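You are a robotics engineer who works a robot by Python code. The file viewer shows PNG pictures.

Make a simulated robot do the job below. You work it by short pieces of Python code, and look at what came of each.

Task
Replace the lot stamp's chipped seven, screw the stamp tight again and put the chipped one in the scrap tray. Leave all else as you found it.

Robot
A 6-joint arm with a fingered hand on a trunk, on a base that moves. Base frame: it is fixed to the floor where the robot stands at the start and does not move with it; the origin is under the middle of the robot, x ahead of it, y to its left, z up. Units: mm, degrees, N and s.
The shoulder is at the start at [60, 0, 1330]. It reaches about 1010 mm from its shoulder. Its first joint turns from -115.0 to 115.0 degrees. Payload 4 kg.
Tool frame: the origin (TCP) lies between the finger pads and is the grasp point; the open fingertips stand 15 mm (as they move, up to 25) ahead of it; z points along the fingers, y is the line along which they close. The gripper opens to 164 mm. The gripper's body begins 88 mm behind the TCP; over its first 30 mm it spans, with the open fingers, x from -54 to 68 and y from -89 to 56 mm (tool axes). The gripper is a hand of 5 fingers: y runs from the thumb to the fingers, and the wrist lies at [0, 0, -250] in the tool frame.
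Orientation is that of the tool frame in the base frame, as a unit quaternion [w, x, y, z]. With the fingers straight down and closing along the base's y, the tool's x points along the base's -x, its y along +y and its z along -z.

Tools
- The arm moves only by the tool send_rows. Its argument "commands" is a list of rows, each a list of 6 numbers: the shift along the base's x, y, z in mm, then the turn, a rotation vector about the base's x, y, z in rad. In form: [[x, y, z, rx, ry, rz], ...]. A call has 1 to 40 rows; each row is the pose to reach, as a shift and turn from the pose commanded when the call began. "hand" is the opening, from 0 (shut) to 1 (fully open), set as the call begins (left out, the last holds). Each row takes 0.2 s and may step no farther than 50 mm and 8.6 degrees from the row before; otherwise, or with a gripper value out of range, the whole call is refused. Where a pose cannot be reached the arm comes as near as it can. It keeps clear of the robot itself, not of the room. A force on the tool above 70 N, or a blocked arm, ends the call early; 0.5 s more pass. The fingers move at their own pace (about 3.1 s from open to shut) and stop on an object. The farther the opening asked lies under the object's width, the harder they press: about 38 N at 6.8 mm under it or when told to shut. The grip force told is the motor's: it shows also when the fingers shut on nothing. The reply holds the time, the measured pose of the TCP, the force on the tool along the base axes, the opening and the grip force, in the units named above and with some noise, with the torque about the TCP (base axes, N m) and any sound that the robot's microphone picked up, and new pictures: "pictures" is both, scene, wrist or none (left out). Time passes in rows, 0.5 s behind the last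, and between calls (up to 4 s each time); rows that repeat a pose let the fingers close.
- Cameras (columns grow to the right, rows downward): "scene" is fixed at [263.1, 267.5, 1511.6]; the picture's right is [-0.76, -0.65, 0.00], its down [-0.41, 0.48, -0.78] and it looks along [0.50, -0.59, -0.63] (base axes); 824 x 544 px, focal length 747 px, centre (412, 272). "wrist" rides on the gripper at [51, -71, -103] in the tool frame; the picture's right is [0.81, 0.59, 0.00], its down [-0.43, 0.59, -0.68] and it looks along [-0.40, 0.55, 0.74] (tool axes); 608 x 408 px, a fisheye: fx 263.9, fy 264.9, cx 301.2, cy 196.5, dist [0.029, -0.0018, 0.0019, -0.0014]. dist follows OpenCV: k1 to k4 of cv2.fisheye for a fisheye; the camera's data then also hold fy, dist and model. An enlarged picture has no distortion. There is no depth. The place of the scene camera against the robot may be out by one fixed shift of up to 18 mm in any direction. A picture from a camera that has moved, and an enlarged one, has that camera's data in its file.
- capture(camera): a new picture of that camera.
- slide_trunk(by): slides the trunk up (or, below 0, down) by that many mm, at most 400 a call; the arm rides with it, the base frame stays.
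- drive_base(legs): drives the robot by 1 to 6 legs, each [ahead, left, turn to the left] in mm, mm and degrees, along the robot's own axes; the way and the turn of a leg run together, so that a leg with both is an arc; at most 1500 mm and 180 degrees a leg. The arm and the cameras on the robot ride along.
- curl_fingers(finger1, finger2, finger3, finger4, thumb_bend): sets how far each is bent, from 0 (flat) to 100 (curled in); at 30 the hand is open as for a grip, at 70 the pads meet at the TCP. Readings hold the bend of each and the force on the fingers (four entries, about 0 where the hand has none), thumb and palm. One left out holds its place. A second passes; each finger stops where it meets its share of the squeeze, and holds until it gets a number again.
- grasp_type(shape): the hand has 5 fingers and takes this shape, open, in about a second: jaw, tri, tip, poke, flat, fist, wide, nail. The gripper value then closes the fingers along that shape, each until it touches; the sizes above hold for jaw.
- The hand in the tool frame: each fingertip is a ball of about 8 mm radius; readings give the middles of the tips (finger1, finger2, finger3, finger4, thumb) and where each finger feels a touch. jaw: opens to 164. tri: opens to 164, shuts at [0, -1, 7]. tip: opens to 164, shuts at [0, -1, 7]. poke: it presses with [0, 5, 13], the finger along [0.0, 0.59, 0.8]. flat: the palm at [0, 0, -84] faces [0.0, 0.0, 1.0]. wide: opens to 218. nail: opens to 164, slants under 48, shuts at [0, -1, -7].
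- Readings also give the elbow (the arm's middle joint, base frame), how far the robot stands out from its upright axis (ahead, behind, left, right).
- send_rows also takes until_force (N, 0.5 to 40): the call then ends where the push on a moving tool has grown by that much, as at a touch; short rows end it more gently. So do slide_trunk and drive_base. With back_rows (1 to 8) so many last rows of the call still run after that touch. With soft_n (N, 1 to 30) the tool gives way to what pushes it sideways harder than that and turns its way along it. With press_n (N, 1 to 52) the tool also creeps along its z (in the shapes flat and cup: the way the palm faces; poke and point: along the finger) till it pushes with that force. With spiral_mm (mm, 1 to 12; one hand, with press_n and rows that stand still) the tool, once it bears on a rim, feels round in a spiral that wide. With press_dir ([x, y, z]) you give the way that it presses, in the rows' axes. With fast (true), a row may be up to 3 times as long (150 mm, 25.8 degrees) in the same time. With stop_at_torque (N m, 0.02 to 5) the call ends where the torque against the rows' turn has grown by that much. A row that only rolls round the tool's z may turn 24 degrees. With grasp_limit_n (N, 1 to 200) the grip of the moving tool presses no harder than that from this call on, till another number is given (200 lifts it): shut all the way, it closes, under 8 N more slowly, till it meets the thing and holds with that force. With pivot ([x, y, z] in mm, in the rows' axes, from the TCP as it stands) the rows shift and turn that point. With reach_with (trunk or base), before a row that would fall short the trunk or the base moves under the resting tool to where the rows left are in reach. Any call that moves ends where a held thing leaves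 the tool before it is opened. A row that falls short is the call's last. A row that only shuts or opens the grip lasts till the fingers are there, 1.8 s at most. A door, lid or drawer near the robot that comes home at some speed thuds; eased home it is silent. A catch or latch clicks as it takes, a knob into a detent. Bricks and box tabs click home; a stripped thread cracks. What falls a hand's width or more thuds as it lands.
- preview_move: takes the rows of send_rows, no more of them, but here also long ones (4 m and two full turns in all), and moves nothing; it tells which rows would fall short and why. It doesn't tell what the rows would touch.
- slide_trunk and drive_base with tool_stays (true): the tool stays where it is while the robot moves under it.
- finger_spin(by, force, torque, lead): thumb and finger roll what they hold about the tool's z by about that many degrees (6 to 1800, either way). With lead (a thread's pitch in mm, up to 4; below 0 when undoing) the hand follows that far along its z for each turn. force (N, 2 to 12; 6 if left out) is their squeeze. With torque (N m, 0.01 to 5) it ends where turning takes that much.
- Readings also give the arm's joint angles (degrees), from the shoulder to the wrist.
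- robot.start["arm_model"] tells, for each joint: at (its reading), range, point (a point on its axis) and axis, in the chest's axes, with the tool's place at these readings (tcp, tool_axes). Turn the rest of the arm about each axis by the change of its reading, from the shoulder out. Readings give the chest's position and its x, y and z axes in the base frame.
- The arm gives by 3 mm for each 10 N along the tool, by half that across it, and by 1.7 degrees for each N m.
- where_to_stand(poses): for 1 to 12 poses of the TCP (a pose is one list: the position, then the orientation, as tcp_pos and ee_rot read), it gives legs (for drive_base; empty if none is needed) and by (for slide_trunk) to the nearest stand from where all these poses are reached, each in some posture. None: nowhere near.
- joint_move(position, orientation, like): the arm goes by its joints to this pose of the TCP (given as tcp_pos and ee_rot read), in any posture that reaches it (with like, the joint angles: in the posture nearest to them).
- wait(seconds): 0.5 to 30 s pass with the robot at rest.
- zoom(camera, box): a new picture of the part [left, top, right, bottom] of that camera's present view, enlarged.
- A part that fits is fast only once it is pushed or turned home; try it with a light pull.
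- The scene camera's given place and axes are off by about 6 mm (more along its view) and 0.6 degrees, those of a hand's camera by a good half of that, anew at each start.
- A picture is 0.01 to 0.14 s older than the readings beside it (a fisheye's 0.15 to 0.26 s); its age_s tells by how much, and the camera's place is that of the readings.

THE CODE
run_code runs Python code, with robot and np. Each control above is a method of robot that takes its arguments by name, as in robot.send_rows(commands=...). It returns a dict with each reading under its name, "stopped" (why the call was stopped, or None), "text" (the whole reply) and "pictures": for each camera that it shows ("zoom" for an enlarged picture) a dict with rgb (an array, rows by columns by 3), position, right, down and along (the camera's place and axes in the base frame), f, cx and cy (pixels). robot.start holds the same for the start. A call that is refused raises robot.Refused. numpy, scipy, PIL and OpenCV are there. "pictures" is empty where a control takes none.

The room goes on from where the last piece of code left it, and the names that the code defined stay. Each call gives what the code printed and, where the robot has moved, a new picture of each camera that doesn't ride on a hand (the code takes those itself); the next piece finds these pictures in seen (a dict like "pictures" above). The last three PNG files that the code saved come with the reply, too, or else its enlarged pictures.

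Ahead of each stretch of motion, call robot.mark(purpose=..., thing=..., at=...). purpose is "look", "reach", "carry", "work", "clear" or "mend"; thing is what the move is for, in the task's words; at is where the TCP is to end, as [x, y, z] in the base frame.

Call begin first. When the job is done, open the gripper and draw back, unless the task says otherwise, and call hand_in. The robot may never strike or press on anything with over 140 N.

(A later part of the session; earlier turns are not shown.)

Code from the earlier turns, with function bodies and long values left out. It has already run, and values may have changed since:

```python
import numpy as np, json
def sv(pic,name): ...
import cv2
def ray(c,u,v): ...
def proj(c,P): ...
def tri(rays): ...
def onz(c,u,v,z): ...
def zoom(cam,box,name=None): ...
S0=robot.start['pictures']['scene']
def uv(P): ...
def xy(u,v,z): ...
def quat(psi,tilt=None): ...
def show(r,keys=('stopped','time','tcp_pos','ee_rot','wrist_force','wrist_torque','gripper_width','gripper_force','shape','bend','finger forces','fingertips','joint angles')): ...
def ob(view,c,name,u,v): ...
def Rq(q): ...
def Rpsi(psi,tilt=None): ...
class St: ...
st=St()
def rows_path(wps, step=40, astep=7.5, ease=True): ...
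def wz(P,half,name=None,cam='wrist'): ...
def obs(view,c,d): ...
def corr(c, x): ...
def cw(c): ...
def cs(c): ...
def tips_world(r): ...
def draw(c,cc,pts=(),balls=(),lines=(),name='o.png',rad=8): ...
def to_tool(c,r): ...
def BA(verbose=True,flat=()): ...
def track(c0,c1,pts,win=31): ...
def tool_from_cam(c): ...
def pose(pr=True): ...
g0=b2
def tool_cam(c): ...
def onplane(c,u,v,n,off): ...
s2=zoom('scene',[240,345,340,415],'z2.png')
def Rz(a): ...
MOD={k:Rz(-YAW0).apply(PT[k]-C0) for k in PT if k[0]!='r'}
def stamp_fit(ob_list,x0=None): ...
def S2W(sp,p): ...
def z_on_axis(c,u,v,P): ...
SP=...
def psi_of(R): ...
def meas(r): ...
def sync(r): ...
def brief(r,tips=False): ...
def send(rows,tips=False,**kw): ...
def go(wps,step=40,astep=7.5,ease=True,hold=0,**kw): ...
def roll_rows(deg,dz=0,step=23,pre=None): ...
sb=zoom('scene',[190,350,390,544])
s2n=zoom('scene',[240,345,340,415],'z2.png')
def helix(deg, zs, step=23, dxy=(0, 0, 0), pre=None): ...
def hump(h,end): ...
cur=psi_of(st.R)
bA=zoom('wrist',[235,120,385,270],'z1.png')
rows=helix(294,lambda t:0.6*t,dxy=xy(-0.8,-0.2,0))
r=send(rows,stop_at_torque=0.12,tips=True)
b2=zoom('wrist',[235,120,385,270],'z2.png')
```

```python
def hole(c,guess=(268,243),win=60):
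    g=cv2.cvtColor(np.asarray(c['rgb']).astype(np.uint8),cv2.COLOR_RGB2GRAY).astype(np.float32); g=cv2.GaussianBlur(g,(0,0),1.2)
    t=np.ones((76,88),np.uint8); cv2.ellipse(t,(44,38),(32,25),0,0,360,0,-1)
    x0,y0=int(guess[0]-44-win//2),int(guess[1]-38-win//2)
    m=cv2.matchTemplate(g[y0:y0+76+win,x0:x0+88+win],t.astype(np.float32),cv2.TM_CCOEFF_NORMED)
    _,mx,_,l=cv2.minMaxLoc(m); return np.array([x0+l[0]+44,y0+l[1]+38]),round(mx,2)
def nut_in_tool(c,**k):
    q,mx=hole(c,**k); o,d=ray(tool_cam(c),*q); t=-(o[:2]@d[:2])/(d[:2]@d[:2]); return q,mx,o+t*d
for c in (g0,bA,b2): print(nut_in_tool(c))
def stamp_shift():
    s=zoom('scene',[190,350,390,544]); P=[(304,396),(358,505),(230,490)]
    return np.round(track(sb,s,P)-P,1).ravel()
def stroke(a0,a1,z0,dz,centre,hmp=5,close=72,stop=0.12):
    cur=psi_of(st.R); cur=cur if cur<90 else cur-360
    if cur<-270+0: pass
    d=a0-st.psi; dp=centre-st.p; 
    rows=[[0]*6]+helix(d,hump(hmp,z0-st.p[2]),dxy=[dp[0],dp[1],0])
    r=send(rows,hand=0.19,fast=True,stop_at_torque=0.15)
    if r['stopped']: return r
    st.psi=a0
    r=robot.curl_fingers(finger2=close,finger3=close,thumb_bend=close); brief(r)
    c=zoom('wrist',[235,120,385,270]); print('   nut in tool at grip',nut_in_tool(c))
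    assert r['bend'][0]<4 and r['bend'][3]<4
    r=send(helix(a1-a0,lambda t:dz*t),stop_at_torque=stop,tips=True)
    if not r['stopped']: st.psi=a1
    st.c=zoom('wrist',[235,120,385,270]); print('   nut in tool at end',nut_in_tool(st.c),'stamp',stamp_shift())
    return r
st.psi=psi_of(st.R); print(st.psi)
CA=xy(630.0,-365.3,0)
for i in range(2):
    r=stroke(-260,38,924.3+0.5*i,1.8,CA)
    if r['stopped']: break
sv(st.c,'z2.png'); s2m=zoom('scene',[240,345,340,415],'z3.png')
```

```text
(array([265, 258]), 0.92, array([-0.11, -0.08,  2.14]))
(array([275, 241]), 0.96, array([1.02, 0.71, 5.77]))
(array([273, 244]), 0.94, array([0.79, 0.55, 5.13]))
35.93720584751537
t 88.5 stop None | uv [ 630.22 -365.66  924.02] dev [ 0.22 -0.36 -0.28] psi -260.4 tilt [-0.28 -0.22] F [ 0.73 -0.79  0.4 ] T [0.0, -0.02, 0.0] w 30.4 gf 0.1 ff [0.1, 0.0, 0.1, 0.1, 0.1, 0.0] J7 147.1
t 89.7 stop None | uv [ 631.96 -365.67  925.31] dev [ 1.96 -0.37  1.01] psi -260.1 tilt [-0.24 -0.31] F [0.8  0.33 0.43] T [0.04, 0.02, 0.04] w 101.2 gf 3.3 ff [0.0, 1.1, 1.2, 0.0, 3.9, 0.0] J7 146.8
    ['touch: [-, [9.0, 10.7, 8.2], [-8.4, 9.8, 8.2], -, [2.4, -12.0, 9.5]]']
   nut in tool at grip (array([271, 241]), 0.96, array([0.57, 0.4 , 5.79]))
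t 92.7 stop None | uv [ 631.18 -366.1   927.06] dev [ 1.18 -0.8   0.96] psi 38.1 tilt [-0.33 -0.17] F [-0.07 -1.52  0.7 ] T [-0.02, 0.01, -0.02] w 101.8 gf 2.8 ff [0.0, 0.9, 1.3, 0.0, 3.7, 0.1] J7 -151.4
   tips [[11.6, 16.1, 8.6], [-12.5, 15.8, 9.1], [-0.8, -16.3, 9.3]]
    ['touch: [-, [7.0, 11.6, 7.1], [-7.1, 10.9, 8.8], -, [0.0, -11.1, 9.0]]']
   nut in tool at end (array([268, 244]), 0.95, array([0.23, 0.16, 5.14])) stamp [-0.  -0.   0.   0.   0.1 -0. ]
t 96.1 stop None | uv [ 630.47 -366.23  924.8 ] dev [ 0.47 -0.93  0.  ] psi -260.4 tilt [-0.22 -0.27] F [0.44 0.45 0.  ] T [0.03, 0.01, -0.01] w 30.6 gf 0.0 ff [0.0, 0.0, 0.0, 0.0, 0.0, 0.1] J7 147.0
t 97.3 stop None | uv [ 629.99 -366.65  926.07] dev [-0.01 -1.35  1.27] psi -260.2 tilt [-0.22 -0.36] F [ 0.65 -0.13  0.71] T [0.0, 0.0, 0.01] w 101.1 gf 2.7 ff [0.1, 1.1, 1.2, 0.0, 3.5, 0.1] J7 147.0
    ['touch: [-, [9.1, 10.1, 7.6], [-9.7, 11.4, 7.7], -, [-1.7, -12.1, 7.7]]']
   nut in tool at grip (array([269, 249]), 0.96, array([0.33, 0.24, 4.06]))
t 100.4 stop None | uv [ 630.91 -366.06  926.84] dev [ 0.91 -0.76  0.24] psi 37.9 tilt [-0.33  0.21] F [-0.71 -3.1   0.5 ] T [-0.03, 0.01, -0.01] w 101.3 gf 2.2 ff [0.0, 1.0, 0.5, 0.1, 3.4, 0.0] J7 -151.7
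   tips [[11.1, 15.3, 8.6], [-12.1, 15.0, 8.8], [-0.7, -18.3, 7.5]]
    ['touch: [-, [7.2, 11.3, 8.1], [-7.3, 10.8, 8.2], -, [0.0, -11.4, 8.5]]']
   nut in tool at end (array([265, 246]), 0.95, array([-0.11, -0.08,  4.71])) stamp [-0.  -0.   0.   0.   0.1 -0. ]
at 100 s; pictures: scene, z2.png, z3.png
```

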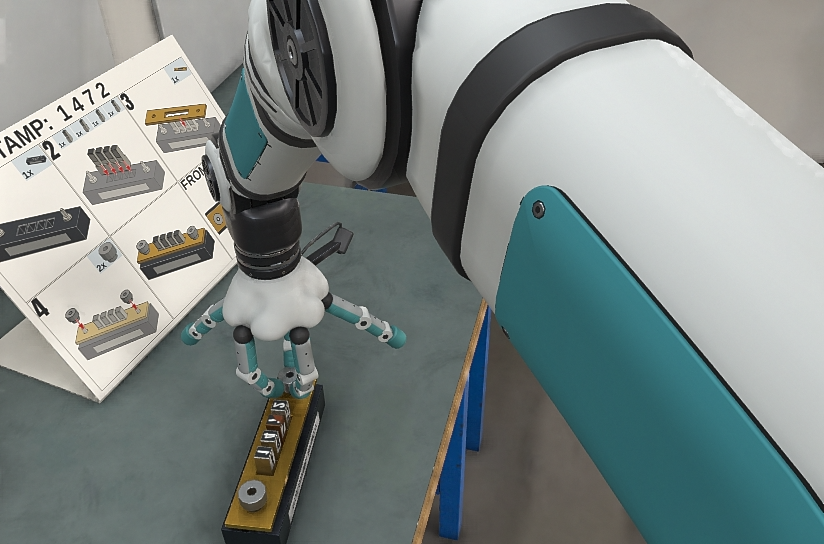

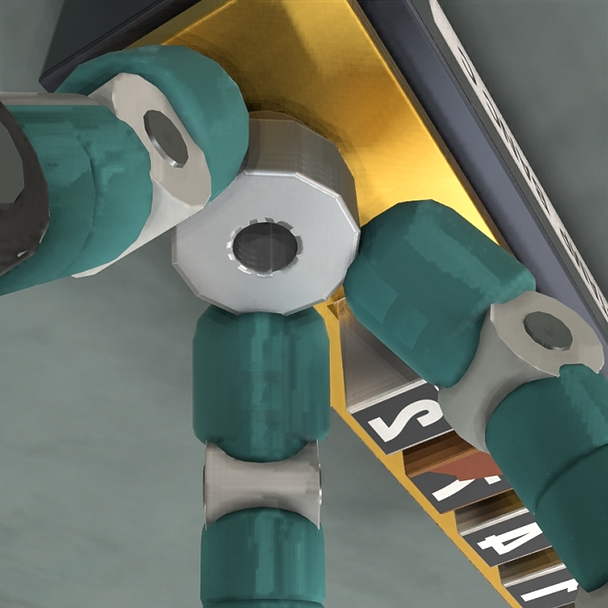

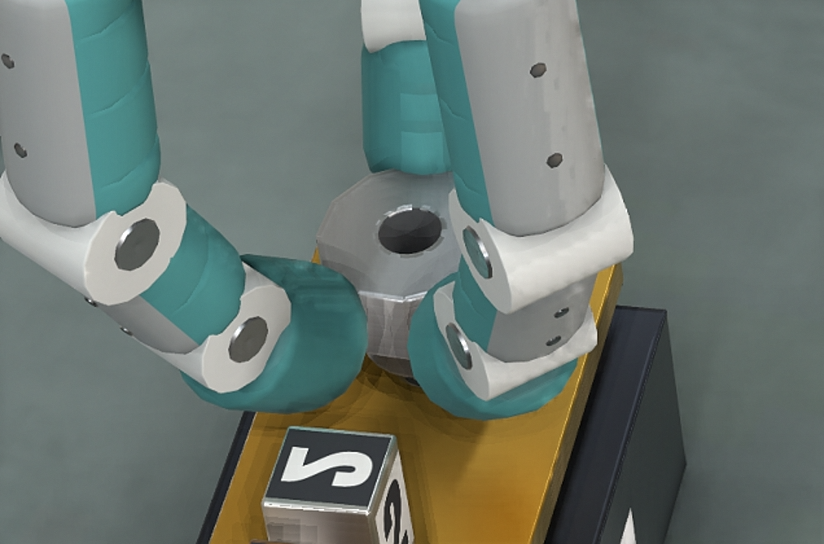

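```python
def scene_nut_z(P,zguess,name=None):
    c0=cs(S0); q=proj(c0,[P[0],P[1],zguess]); c=zoom('scene',[q[0]-50,q[1]-35,q[0]+50,q[1]+35],name); cc=cs(c)
    g=proj(cc,[P[0],P[1],zguess]); qq,mx=hole(c,guess=g,win=50)
    z,e=z_on_axis(cc,qq[0],qq[1],P); return round(z,2),round(e,2),mx
A=S2W(SP,MOD['nutA'])
for c in (s2,s2n,s2m):
    qq,mx=hole(c,guess=(412,240)); print(qq,mx,z_on_axis(cs(c),*qq,A))
zprev=scene_nut_z(A,923)[0]; print(zprev)
def stroke(a0,a1,z0,dz,centre,hmp=5,close=72,stop=0.12,pull=0,opening=0.19):
    d=a0-st.psi; dp=centre-st.p; 
    rows=[[0]*6]+helix(d,hump(hmp,z0-st.p[2]),dxy=[dp[0],dp[1],0])
    r=send(rows,hand=opening,fast=True,stop_at_torque=0.15)
    if r['stopped']: return r
    st.psi=a0
    r=robot.curl_fingers(finger2=close,finger3=close,thumb_bend=close); brief(r)
    c=zoom('wrist',[235,120,385,270]); st.n0=nut_in_tool(c); print('   nut in tool at grip',st.n0)
    assert r['bend'][0]<4 and r['bend'][3]<4
    rows=helix(a1-a0,lambda t:dz*t)
    if pull: rows.append(list(np.array(rows[-1])+[0,0,pull,0,0,0]))
    r=send(rows,stop_at_torque=stop,tips=True)
    if not r['stopped']: st.psi=a1
    st.c=zoom('wrist',[235,120,385,270]); st.n1=nut_in_tool(st.c); print('   nut in tool at end',st.n1,'stamp',stamp_shift())
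    return r
for i in range(3):
    r=stroke(-260,38,924.8+0.3*i,1.0,CA,pull=3.0)
    zn=scene_nut_z(A,zprev+2,'z3.png'); print('=== nut z',zn,'rise',zn[0]-zprev)
    rise=zn[0]-zprev; zprev=zn[0]
    if r['stopped'] or rise>1.9 or rise<0.4: break
sv(st.c,'z2.png')
```

```text
[415 252] 0.85 (np.float64(918.3103544489198), np.float64(0.37545204459802867))
[414 248] 0.7 (np.float64(919.1230386660388), np.float64(0.32823647618183616))
[411 233] 0.82 (np.float64(922.1349761233557), np.float64(0.25214565231289976))
922.05
t 103.6 stop None | uv [ 630.43 -365.5   924.37] dev [ 0.43 -0.2  -0.43] psi -260.3 tilt [-0.28 -0.13] F [ 0.87 -1.42  1.2 ] T [-0.03, 0.0, -0.01] w 30.2 gf 0.1 ff [0.1, 0.0, 0.0, 0.0, 0.0, 0.0] J7 146.9
t 104.9 stop None | uv [ 630.26 -366.63  925.9 ] dev [ 0.26 -1.33  1.1 ] psi -260.1 tilt [-0.17 -0.11] F [ 1.1  -0.51  0.78] T [0.03, -0.05, 0.0] w 101.1 gf 3.0 ff [0.0, 0.8, 1.1, 0.0, 3.9, 0.1] J7 146.6
    ['touch: [-, [7.9, 9.8, 8.0], [-7.8, 10.1, 8.3], -, [0.0, -12.9, 9.2]]']
   nut in tool at grip (array([269, 250]), 0.95, array([0.33, 0.24, 3.84]))
t 108.0 stop None | uv [ 631.39 -366.09  928.39] dev [ 1.39 -0.79 -0.41] psi 38.1 tilt [-0.04  0.16] F [ 0.94 -2.89 -1.5 ] T [-0.06, -0.03, 0.02] w 101.5 gf 2.8 ff [0.1, 1.2, 1.1, 0.0, 4.3, 0.1] J7 -151.8
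   tips [[11.8, 15.6, 8.9], [-12.3, 16.4, 9.4], [0.0, -17.8, 9.4]]
    ['touch: [-, [8.1, 10.0, 8.4], [-8.0, 11.0, 8.6], -, [-1.5, -12.4, 9.5]]']
   nut in tool at end (array([271, 244]), 0.94, array([0.56, 0.4 , 5.14])) stamp [-0.   0.   0.   0.1  0.1  0. ]
=== nut z (np.float64(922.08), np.float64(0.0), 0.81) rise 0.030000000000086402
at 108 s; pictures: scene, z3.png, z2.png
```

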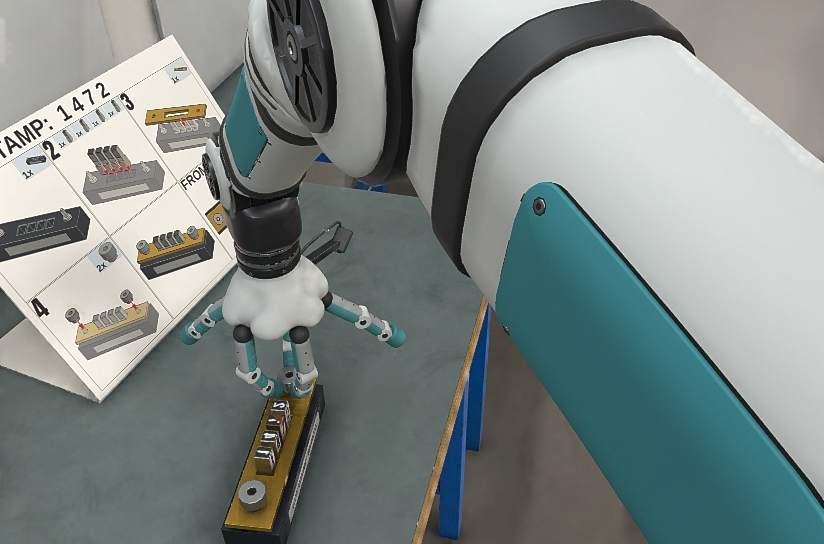

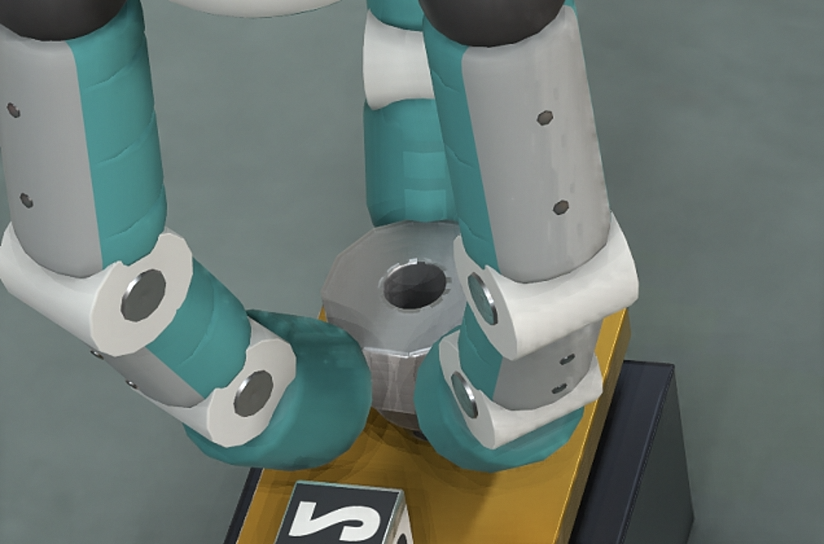

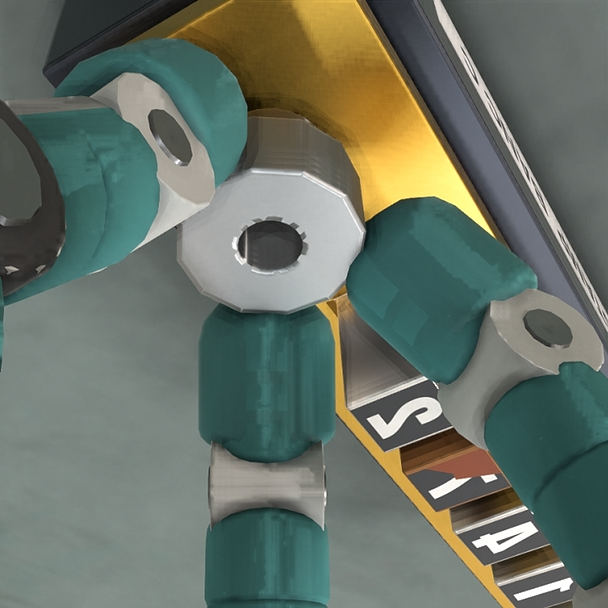

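```python
r=send([[0,0,2,0,0,0],[0,0,4,0,0,0],[0,0,4,0,0,0]],until_force=5,tips=True)
print(scene_nut_z(A,924,'z3.png')); st.c=zoom('wrist',[235,120,385,270],'z2.png'); print(nut_in_tool(st.c),stamp_shift())
```

```text
t 108.8 stop None | uv [ 630.81 -366.    931.35] dev [ 0.81 -0.7  -1.45] psi 37.7 tilt [-0.04  0.16] F [ 0.1  -0.94 -1.5 ] T [-0.02, -0.03, -0.01] w 101.5 gf 3.0 ff [0.0, 1.3, 1.4, 0.1, 3.3, 0.1] J7 -151.6
   tips [[11.8, 15.6, 8.9], [-12.3, 16.4, 9.4], [0.0, -17.8, 9.4]]
    ['touch: [-, [9.8, 9.8, 7.6], [-7.6, 11.4, 7.5], -, [-1.5, -12.2, 10.0]]']
(np.float64(925.31), np.float64(0.19), 0.83)
(array([272, 242]), 0.94, array([0.68, 0.48, 5.57])) [-0.   0.1  0.   0.1  0.   0.1]
at 109 s; pictures: scene, z3.png, z2.png
```

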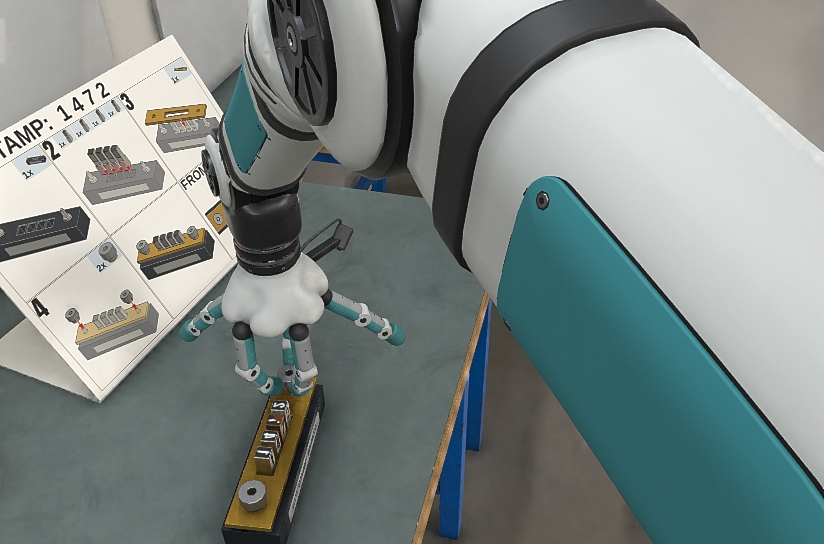

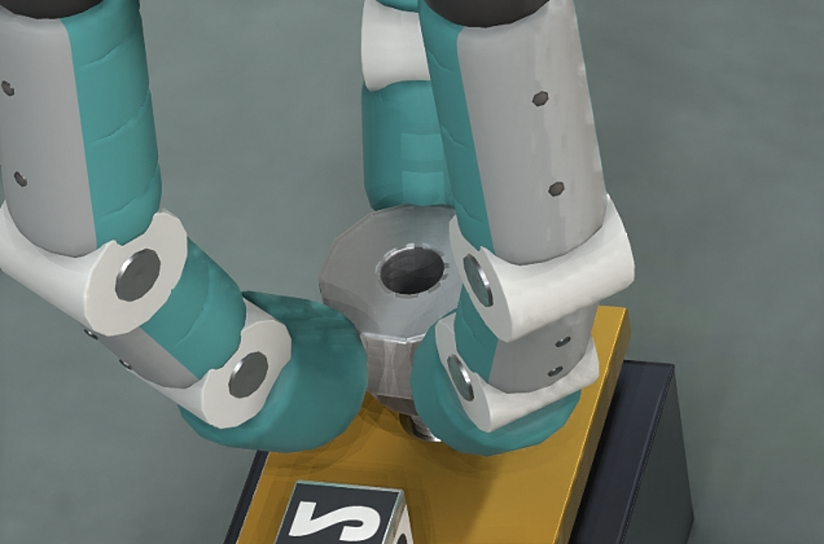

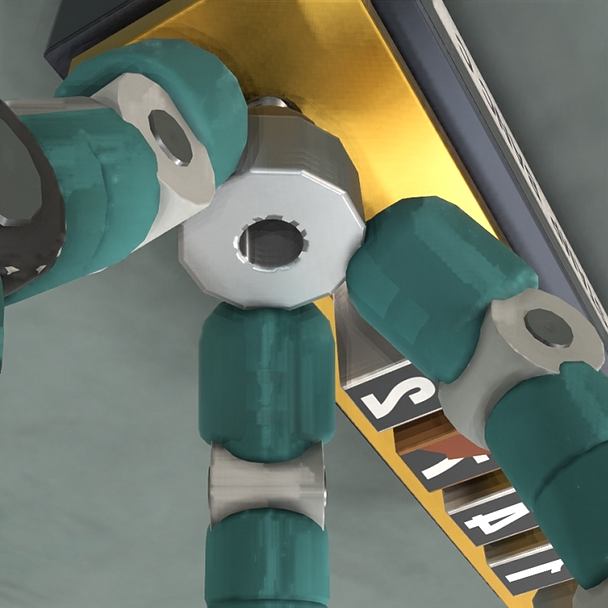

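```python
for q in ((510,210),(414,543),(460,385)): print(uv(onz(cs(S0),*q,852.2)))
PA=xy(520,-365,0)
robot.mark(purpose='carry',thing='right nut, to the bench',at=[float(a) for a in PA+[0,0,877]])
p=st.p.copy()
pre=[[0,0,4,0,0,0],[0,0,10,0,0,0],[0,0,18,0,0,0]]
rows,_,_=rows_path([(p+[0,0,19],st.R),(xy(590,-365,955),Rpsi(0)),(xy(530,-365,938),Rpsi(-45)),(PA+[0,0,905],Rpsi(-62)),(PA+[0,0,886],Rpsi(-64.3))],step=20,astep=8)
rows=pre+[w for w in rows if w[2]>18.5 or np.hypot(w[0],w[1])>1]
print(len(rows))
r=send(rows,grasp_limit_n=16,tips=True); st.psi=-64.3
st.c=zoom('wrist',[235,120,385,270],'z2.png'); print(nut_in_tool(st.c),stamp_shift())
s=zoom('scene',[230,340,460,500],'z3.png')
```

```text
[ 458.91 -836.79  852.2 ]
[ 463.12 -246.64  852.2 ]
[ 461.1  -458.42  852.2 ]
18
t 112.9 stop None | uv [ 521.93 -364.83  886.24] dev [1.93 0.17 0.24] psi -64.3 tilt [-0.29  0.51] F [ 1.03 -0.16  0.  ] T [0.01, 0.02, -0.02] w 101.6 gf 2.8 ff [0.1, 1.5, 1.6, 0.0, 2.5, 0.0] J7 -57.2
   tips [[11.8, 15.6, 8.9], [-12.3, 16.4, 9.4], [-0.4, -16.7, 9.4]]
    ['touch: [-, [8.1, 10.2, 8.6], [-7.5, 11.9, 9.0], -, [-0.7, -11.4, 10.5]]']
(array([273, 241]), 0.93, array([0.79, 0.56, 5.78])) [-0.  -0.  -0.   0.   0.1  0. ]
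at 113 s; pictures: scene, z2.png, z3.png
```

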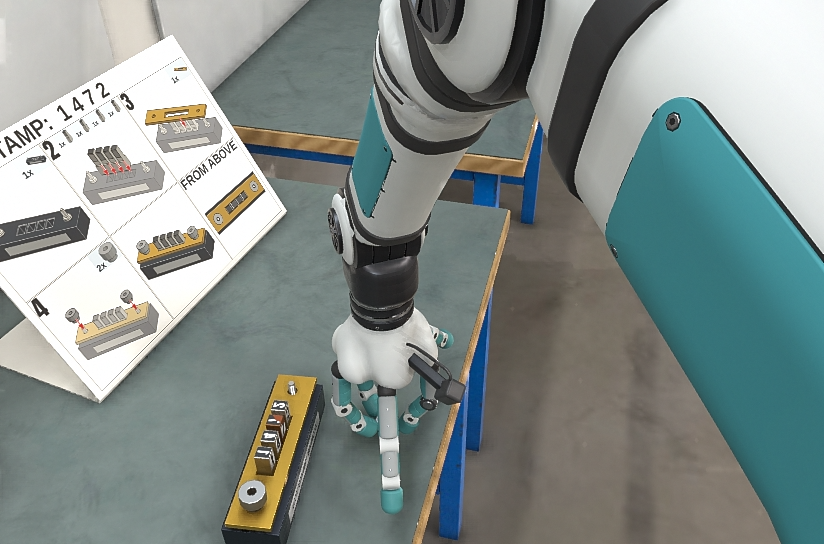

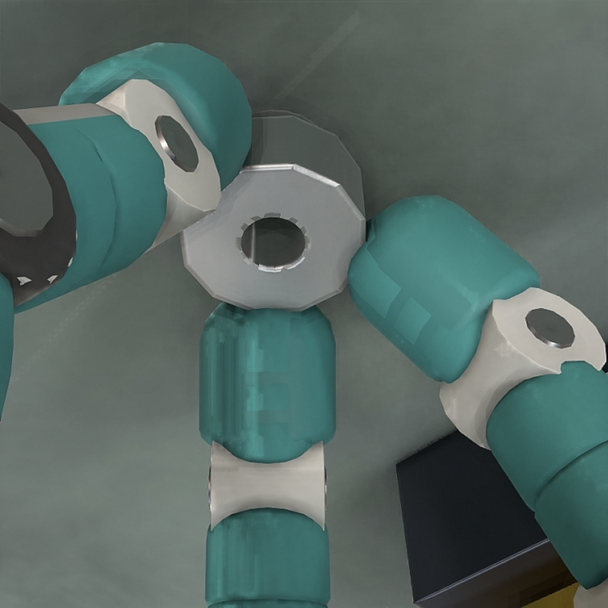

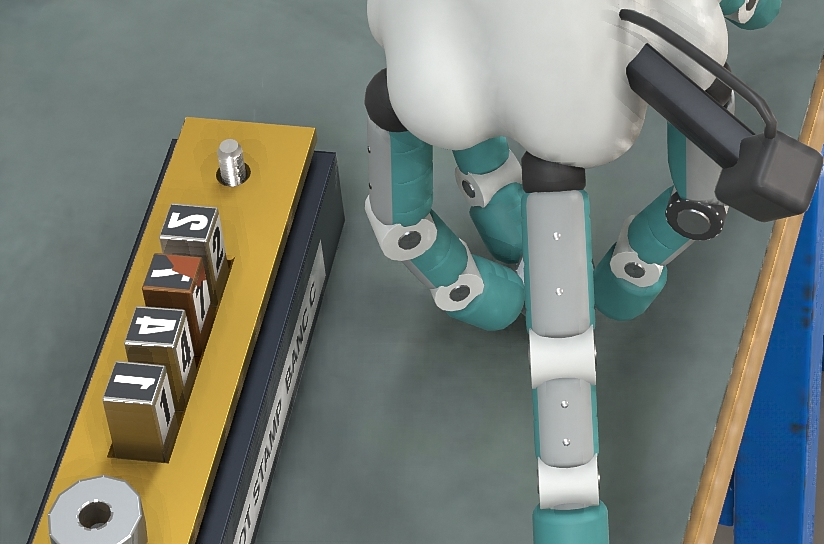

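```python
r=send([[0,0,-z,0,0,0] for z in (3,5,6.5,8,9,10,11,12)],until_force=1.5,tips=True)
st.c=zoom('wrist',[235,120,385,270],'z2.png'); print(nut_in_tool(st.c))
```

```text
t 115.0 stop stopped in row 8: the force on the tool changed by as much as was asked; the commanded pose now lies on the row's line, as far along as the tool got | uv [ 521.3  -365.41  876.68] dev [0. 0. 0.] psi -64.2 tilt [-0.38  0.47] F [-0.32  0.49  0.2 ] T [0.0, -0.04, -0.04] w 101.4 gf 2.3 ff [0.0, 1.7, 1.6, 0.0, 2.6, 0.0] J7 -57.4
   tips [[11.8, 15.6, 8.9], [-12.3, 16.4, 9.4], [-0.4, -16.7, 9.4]]
    ['touch: [-, [8.0, 10.9, 9.7], [-5.6, 11.7, 9.1], -, [-0.7, -10.8, 9.6]]', "stopped in row 8: the force on the tool changed by as much as was asked; the commanded pose now lies on the row's line, as far along as the tool got"]
(array([275, 243]), 0.93, array([1.02, 0.71, 5.33]))
at 115 s; pictures: scene, z2.png
```

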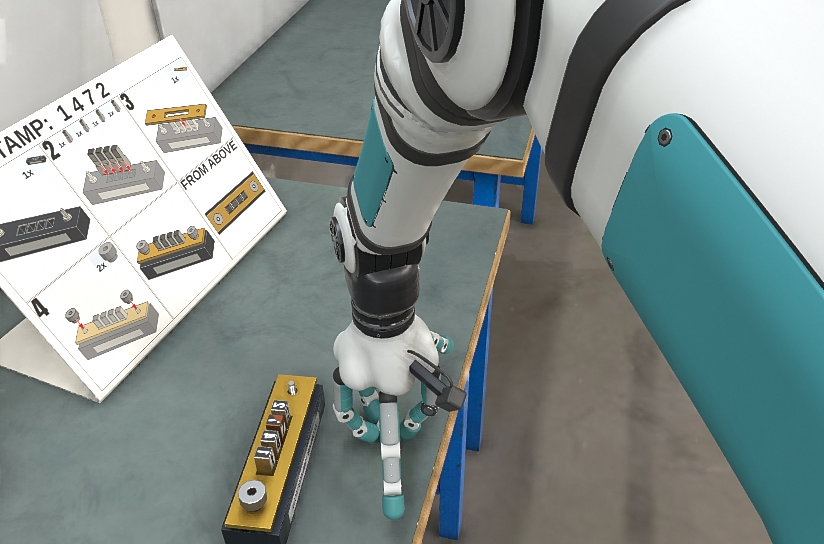

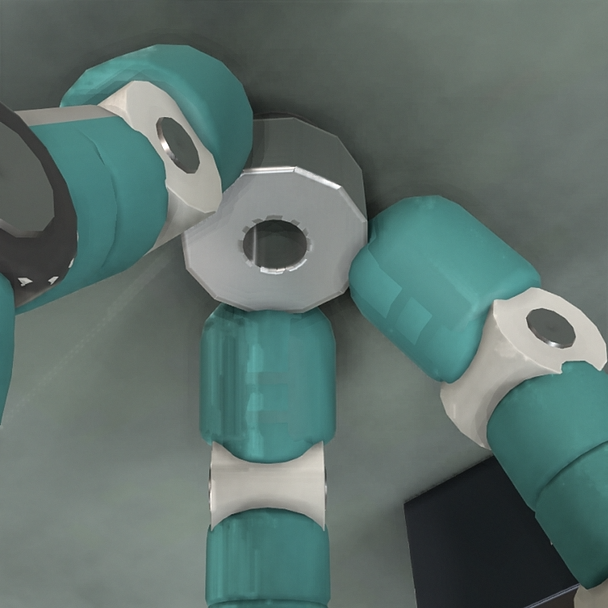

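```python
robot.mark(purpose='clear',thing='right nut',at=[float(a) for a in st.p+[0,0,30]])
pA_park=st.p.copy(); RA_park=st.R
B=S2W(SP,MOD['nutB']); print(uv(B))
CB=np.array([B[0],B[1],0])
r=send([[0]*6,[0,0,8,0,0,0],[0,0,25,0,0,0]],hand=0.22,grasp_limit_n=40)
robot.mark(purpose='reach',thing='left nut of the stamp',at=[float(a) for a in CB+[0,0,920]])
r=go([(xy(528,-352,935),Rpsi(-66)),(xy(560,-290,955),Rpsi(-72)),(xy(605,-230,952),Rpsi(-78)),(CB+[0,0,938],Rpsi(-78)),(CB+[0,0,920],Rpsi(-78))],step=28,hold=1,tips=True); st.psi=-78
st.c=zoom('wrist',[235,120,385,270],'z2.png'); print(nut_in_tool(st.c),stamp_shift())
```

```text
[ 611.2  -222.43  917.12]
t 117.1 stop None | uv [ 520.83 -366.13  900.7 ] dev [-0.46 -0.72 -0.98] psi -64.7 tilt [-0.22  0.42] F [ 0.37 -0.62 -0.6 ] T [0.0, 0.0, 0.02] w 37.0 gf 0.0 ff [0.1, 0.1, 0.0, 0.0, 0.0, 0.0] J7 -56.8
t 119.5 stop None | uv [ 610.82 -222.47  919.05] dev [-0.38 -0.04 -0.95] psi -78.4 tilt [ 0.17 -0.15] F [ 0.   -0.22 -0.6 ] T [0.0, 0.01, -0.04] w 37.4 gf 0.1 ff [0.0, 0.1, 0.0, 0.0, 0.0, 0.1] J7 -27.3
   tips [[15.8, 20.9, 6.4], [-16.2, 21.2, 6.0], [0.4, -26.2, 5.9]]
(array([265, 262]), 0.94, array([-0.12, -0.08,  1.3 ])) [ 0.4 -0.5 -0.4  0.1  0.2 -0.1]
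at 120 s; pictures: scene, z2.png
```

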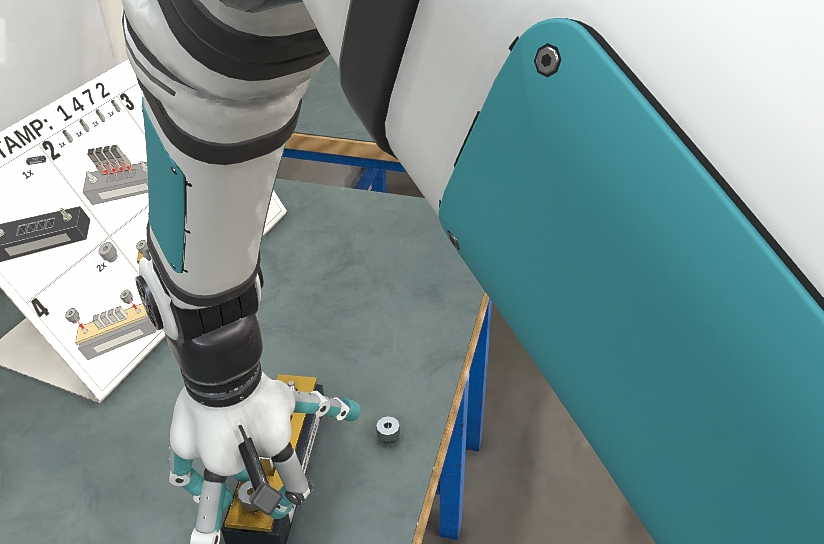

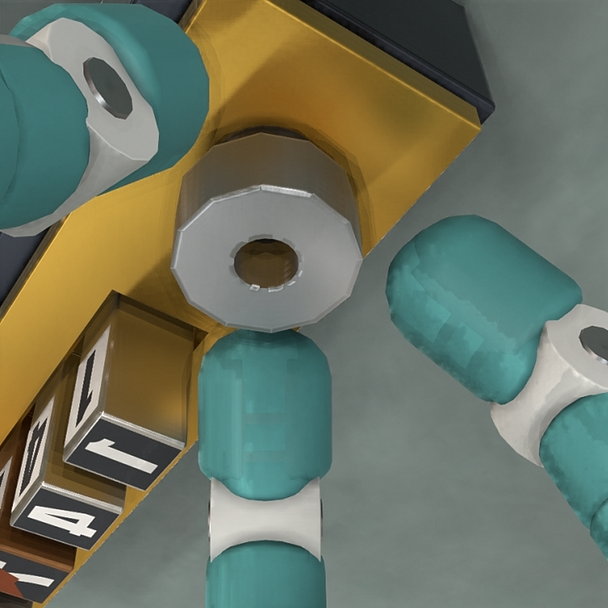

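```python
robot.mark(purpose='work',thing='left nut of the stamp',at=[float(a) for a in CB+[0,0,928]])
r=robot.curl_fingers(finger2=76,finger3=76,thumb_bend=76); brief(r,True); print(r['bend'])
cB0=zoom('wrist',[235,120,385,270],'z1.png'); print(nut_in_tool(cB0))
r=send(roll_rows(30,step=2.5),stop_at_torque=0.07,tips=True); print(r['bend'])
st.c=zoom('wrist',[235,120,385,270],'z2.png'); print(nut_in_tool(st.c),stamp_shift())
```

```text
t 120.6 stop None | uv [ 608.48 -221.38  919.44] dev [-2.72  1.05 -0.56] psi -78.5 tilt [ 0.16 -0.07] F [-3.16  0.14  2.16] T [-0.02, 0.0, 0.03] w 102.2 gf 22.7 ff [0.0, 10.1, 11.5, 0.0, 24.1, 0.1] J7 -27.3
   tips [[11.2, 15.9, 9.2], [-12.5, 18.1, 9.3], [0.3, -12.3, 8.9]]
    ['touch: [-, [7.2, 13.5, 9.1], [-8.1, 13.8, 8.2], -, [-0.4, -8.1, 9.3]]']
[0.0, 63.0, 63.0, 0.0, 70.0]
(array([278, 273]), 0.93, array([ 1.29,  0.89, -1.02]))
t 123.3 stop None | uv [ 608.16 -222.49  921.16] dev [-3.04 -0.06  1.16] psi -48.7 tilt [0.05 0.02] F [-7.69 -3.07  3.8 ] T [-0.02, 0.0, -0.05] w 102.2 gf 22.7 ff [0.0, 9.3, 11.4, 0.1, 24.6, 0.0] J7 -57.2
   tips [[9.7, 17.6, 9.0], [-13.3, 16.3, 8.4], [-0.5, -12.8, 8.9]]
    ['touch: [-, [5.6, 13.7, 9.4], [-10.0, 13.2, 9.0], -, [0.6, -7.7, 8.8]]']
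[0.0, 64.0, 62.0, 0.0, 70.0]
(array([272, 272]), 0.84, array([ 0.64,  0.45, -0.78])) [ 16.8  55.6 -13.3 161.1  30.2 181.1]
at 123 s; pictures: scene, z1.png, z2.png
```

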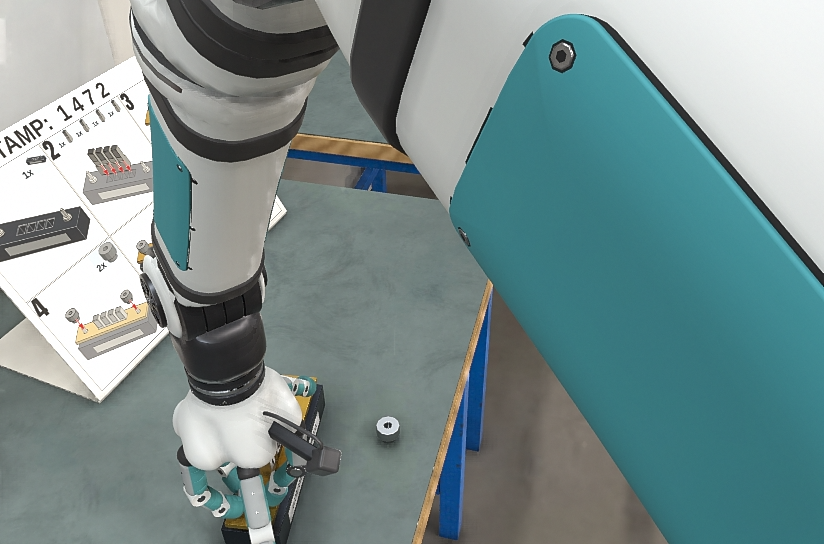

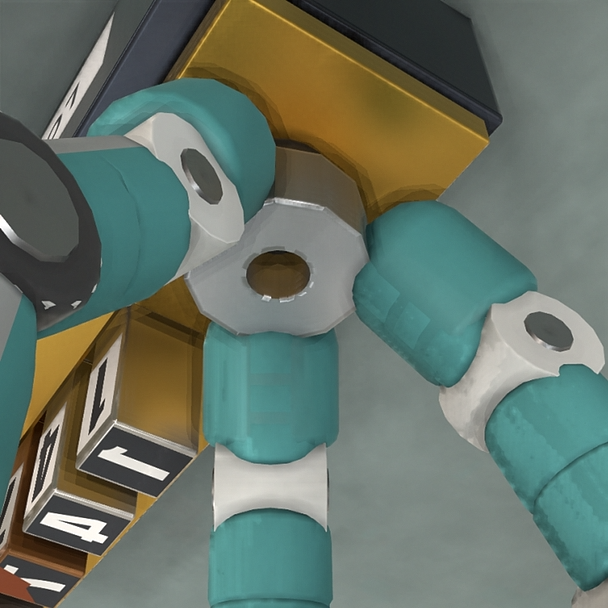

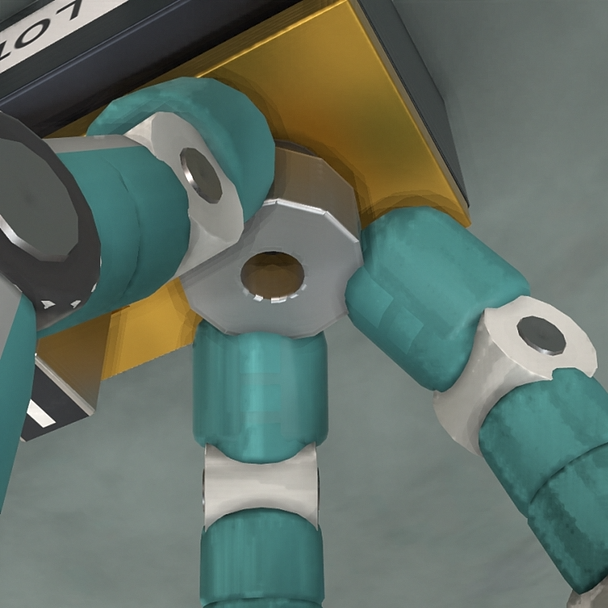

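```python
sref=s  # picture of [230,340,460,500] taken before
s_now=zoom('scene',[230,340,460,500],'z1.png')
P=[(316,128),(337,153),(344,219)]
print(track(sref,s_now,P,win=21)-P)
def stroke(a0,a1,z0,dz,centre,hmp=5,close=72,stop=0.12,pull=0,opening=0.19,limit=None):
    d=a0-st.psi; dp=centre-st.p; kw={} if limit is None else dict(grasp_limit_n=limit)
    rows=[[0]*6]+helix(d,hump(hmp,z0-st.p[2]),dxy=[dp[0],dp[1],0])
    r=send(rows,hand=opening,fast=True,stop_at_torque=0.15,**kw)
    if r['stopped']: return r
    st.psi=a0
    r=robot.curl_fingers(finger2=close,finger3=close,thumb_bend=close); brief(r)
    c=zoom('wrist',[235,120,385,270]); st.c0=c; st.n0=nut_in_tool(c); print('   nut in tool at grip',st.n0)
    assert r['bend'][0]<4 and r['bend'][3]<4
    rows=helix(a1-a0,lambda t:dz*t)
    if pull: rows+= [list(np.array(rows[-1])+[0,0,pull,0,0,0])]*2
    r=send(rows,stop_at_torque=stop,tips=True)
    if not r['stopped']: st.psi=a1
    st.c=zoom('wrist',[235,120,385,270]); st.n1=nut_in_tool(st.c); print('   nut in tool at end',st.n1)
    return r
st.psi=-48
r=stroke(-268,58,922.4,1.1,CB,hmp=7,limit=14,stop=0.1)
sv(st.c,'z2.png'); s_now=zoom('scene',[190,350,390,544],'z3.png')
```

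```text
[[-0.05 -0.07]
 [ 0.58  0.2 ]
 [-0.17  0.22]]
t 127.2 stop None | uv [ 610.85 -222.36  922.08] dev [-0.35  0.07 -0.32] psi -268.7 tilt [-0.28  0.28] F [-0.23  0.44  0.  ] T [0.01, -0.03, 0.04] w 31.9 gf 0.0 ff [0.0, 0.0, 0.0, 0.1, 0.0, 0.0] J7 162.9
t 128.4 stop None | uv [ 612.19 -224.11  925.38] dev [ 0.99 -1.68  2.98] psi -268.5 tilt [0.05 0.08] F [ 2.02 -0.64  1.71] T [0.0, -0.07, 0.0] w 101.6 gf 5.6 ff [0.0, 2.4, 2.0, 0.1, 7.1, 0.0] J7 162.6
    ['touch: [-, [7.5, 9.5, 8.8], [-5.4, 12.0, 9.0], -, [-0.5, -11.5, 11.2]]']
   nut in tool at grip (array([265, 233]), 0.93, array([-0.1 , -0.07,  7.58]))
t 131.8 stop None | uv [ 613.87 -225.56  924.27] dev [ 2.66 -3.13  0.77] psi 57.4 tilt [0.37 0.03] F [ 5.47 -9.85  0.3 ] T [-0.09, -0.03, -0.03] w 101.7 gf 10.8 ff [0.1, 3.3, 3.1, 0.0, 15.4, 0.0] J7 -163.6
   tips [[11.5, 15.9, 10.7], [-12.2, 16.7, 11.3], [0.9, -13.6, 7.6]]
    ['touch: [-, [7.5, 12.4, 11.6], [-6.8, 13.4, 11.6], -, [-0.1, -9.8, 7.9]]']
   nut in tool at end (array([279, 251]), 0.82, array([1.45, 1.  , 3.57]))
at 132 s; pictures: scene, z1.png, z2.png, z3.png
```

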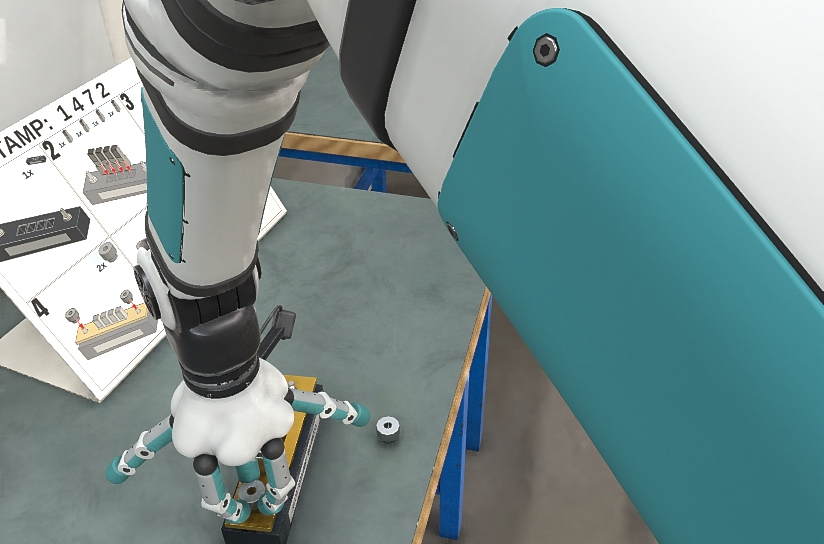

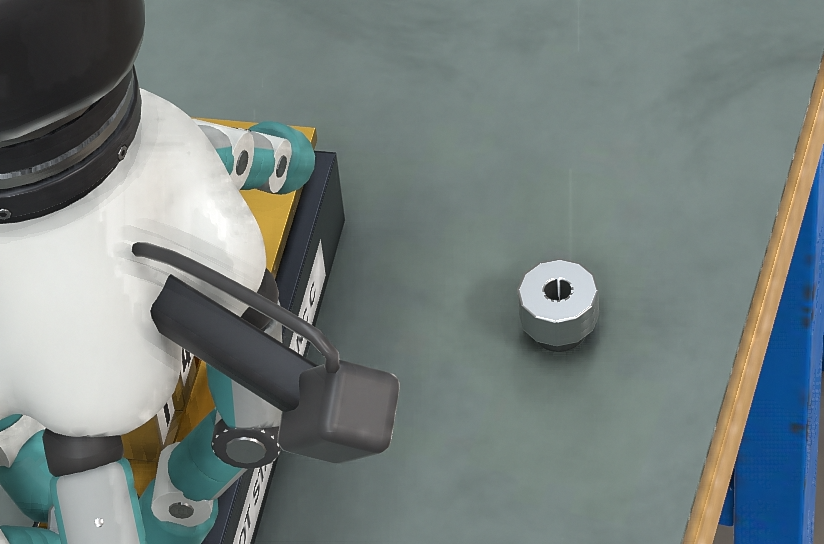

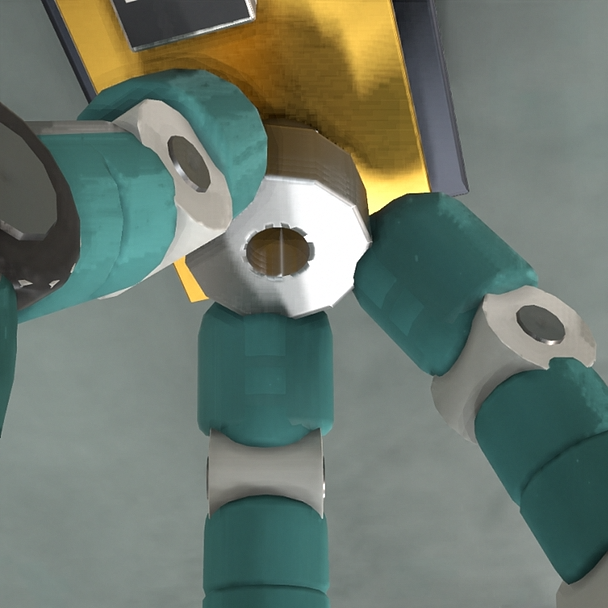

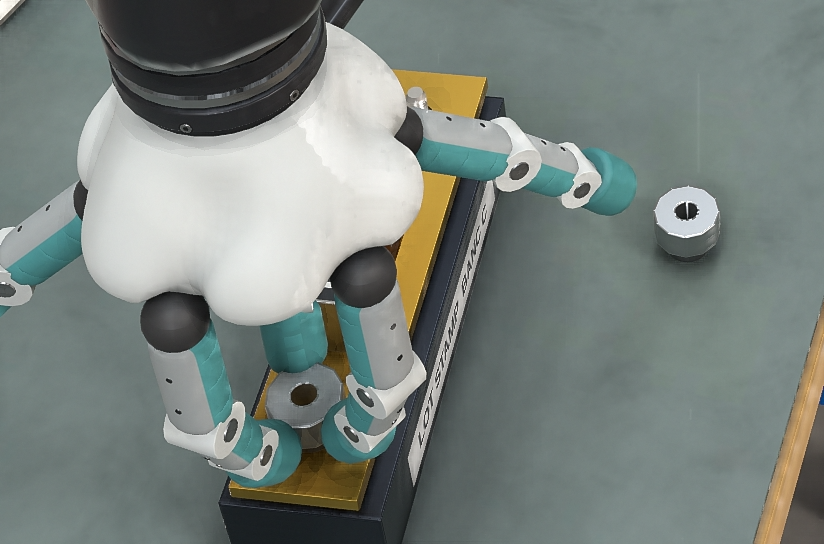

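```python
for i in range(3):
    r=stroke(-268,58,922.4+0.9*i,1.1,CB,hmp=6,limit=8,stop=0.1,pull=5 if i==2 else 0)
    print('=== nut z',scene_nut_z(B,919.5+1.2*i+(3 if i==2 else 0),'z3.png'))
    if r['stopped']: break
sv(st.c,'z2.png')
```

```text
t 135.5 stop None | uv [ 611.51 -222.2   921.99] dev [ 0.31  0.23 -0.41] psi -268.8 tilt [-0.4   0.35] F [ 0.41 -0.31  0.  ] T [-0.03, 0.01, -0.01] w 31.5 gf 0.1 ff [0.0, 0.1, 0.0, 0.0, 0.0, 0.1] J7 163.0
t 136.7 stop None | uv [ 612.24 -221.82  924.29] dev [1.04 0.61 1.89] psi -268.5 tilt [-0.26  0.15] F [ 1.38 -0.59  0.88] T [0.02, -0.02, -0.02] w 101.2 gf 2.6 ff [0.0, 0.7, 1.0, 0.0, 4.0, 0.0] J7 162.8
    ['touch: [-, [8.2, 9.1, 6.4], [-7.7, 9.8, 8.4], -, [-1.6, -13.2, 8.9]]']
   nut in tool at grip (array([267, 237]), 0.93, array([0.12, 0.09, 6.69]))
t 140.2 stop None | uv [ 612.06 -223.84  923.13] dev [ 0.85 -1.41 -0.37] psi 58.0 tilt [-0.06  0.31] F [ 1.91 -2.25  1.7 ] T [-0.02, -0.07, -0.02] w 101.6 gf 3.1 ff [0.0, 1.1, 1.8, 0.0, 4.1, 0.0] J7 -164.3
   tips [[10.4, 14.1, 9.8], [-12.4, 14.4, 8.8], [0.3, -17.9, 9.6]]
    ['touch: [-, [6.2, 9.1, 9.6], [-8.1, 9.6, 9.2], -, [-0.3, -11.8, 9.4]]']
   nut in tool at end (array([258, 243]), 0.78, array([-0.88, -0.65,  5.36]))
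=== nut z (np.float64(919.54), np.float64(0.74), 0.78)
t 143.9 stop None | uv [ 610.43 -222.43  923.12] dev [-0.77 -0.   -0.18] psi -268.3 tilt [-0.35  0.03] F [-0.71 -0.1   0.1 ] T [-0.02, -0.02, 0.01] w 30.4 gf 0.1 ff [0.1, 0.1, 0.1, 0.0, 0.1, 0.1] J7 163.0
t 145.2 stop None | uv [ 612.22 -222.38  924.72] dev [1.01 0.06 1.42] psi -268.4 tilt [-0.25  0.09] F [ 1.85 -0.63  0.98] T [0.02, -0.05, 0.01] w 101.5 gf 3.2 ff [0.0, 1.1, 0.9, 0.0, 4.1, 0.0] J7 162.8
    ['touch: [-, [7.0, 10.1, 8.2], [-5.7, 9.1, 7.2], -, [1.0, -13.0, 9.0]]']
   nut in tool at grip (array([264, 236]), 0.93, array([-0.21, -0.15,  6.91]))
t 148.5 stop None | uv [ 612.32 -223.7   925.68] dev [ 1.12 -1.27  1.28] psi 57.8 tilt [0.09 0.04] F [ 4.35 -3.65  1.7 ] T [-0.01, -0.04, -0.05] w 101.6 gf 3.9 ff [0.0, 0.6, 2.5, 0.1, 4.8, 0.0] J7 -163.7
   tips [[11.0, 16.0, 10.4], [-12.0, 13.6, 9.1], [0.0, -19.0, 11.2]]
    ['touch: [-, [6.7, 9.4, 9.7], [-7.3, 10.2, 9.0], -, [-1.2, -12.2, 11.4]]']
   nut in tool at end (array([269, 241]), 0.86, array([0.34, 0.24, 5.8 ]))
=== nut z (np.float64(920.54), np.float64(0.84), 0.74)
t 152.2 stop None | uv [ 611.12 -222.63  924.59] dev [-0.08 -0.2   0.39] psi -268.5 tilt [-0.23  0.27] F [-0.31  0.04  0.  ] T [0.0, 0.02, 0.01] w 31.5 gf 0.1 ff [0.0, 0.0, 0.0, 0.1, 0.1, 0.1] J7 162.7
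t 153.5 stop None | uv [ 612.69 -222.77  926.34] dev [ 1.49 -0.34  2.14] psi -268.2 tilt [-0.11  0.09] F [ 1.42 -0.56  0.85] T [0.04, -0.03, 0.03] w 101.1 gf 2.7 ff [0.1, 0.9, 0.9, 0.1, 3.9, 0.0] J7 162.3
    ['touch: [-, [5.5, 11.4, 7.8], [-5.8, 10.1, 8.1], -, [-0.3, -13.2, 8.6]]']
   nut in tool at grip (array([263, 239]), 0.93, array([-0.33, -0.24,  6.25]))
t 157.1 stop None | uv [ 611.28 -221.77  929.49] dev [ 0.08  0.67 -0.81] psi 58.0 tilt [-0.05  0.43] F [ 2.51 -3.54 -2.6 ] T [-0.03, -0.03, -0.02] w 101.4 gf 2.7 ff [0.0, 0.1, 0.6, 0.1, 4.9, 0.0] J7 -164.4
   tips [[11.4, 13.2, 7.7], [-10.6, 14.5, 9.1], [-0.1, -19.9, 11.8]]
    ['touch: [-, -, [-7.3, 8.9, 8.9], -, [-2.0, -14.1, 11.3]]']
   nut in tool at end (array([256, 226]), 0.71, array([-1.1 , -0.82,  9.14]))
=== nut z (np.float64(921.48), np.float64(0.91), 0.78)
at 157 s; pictures: scene, z3.png, z2.png
```

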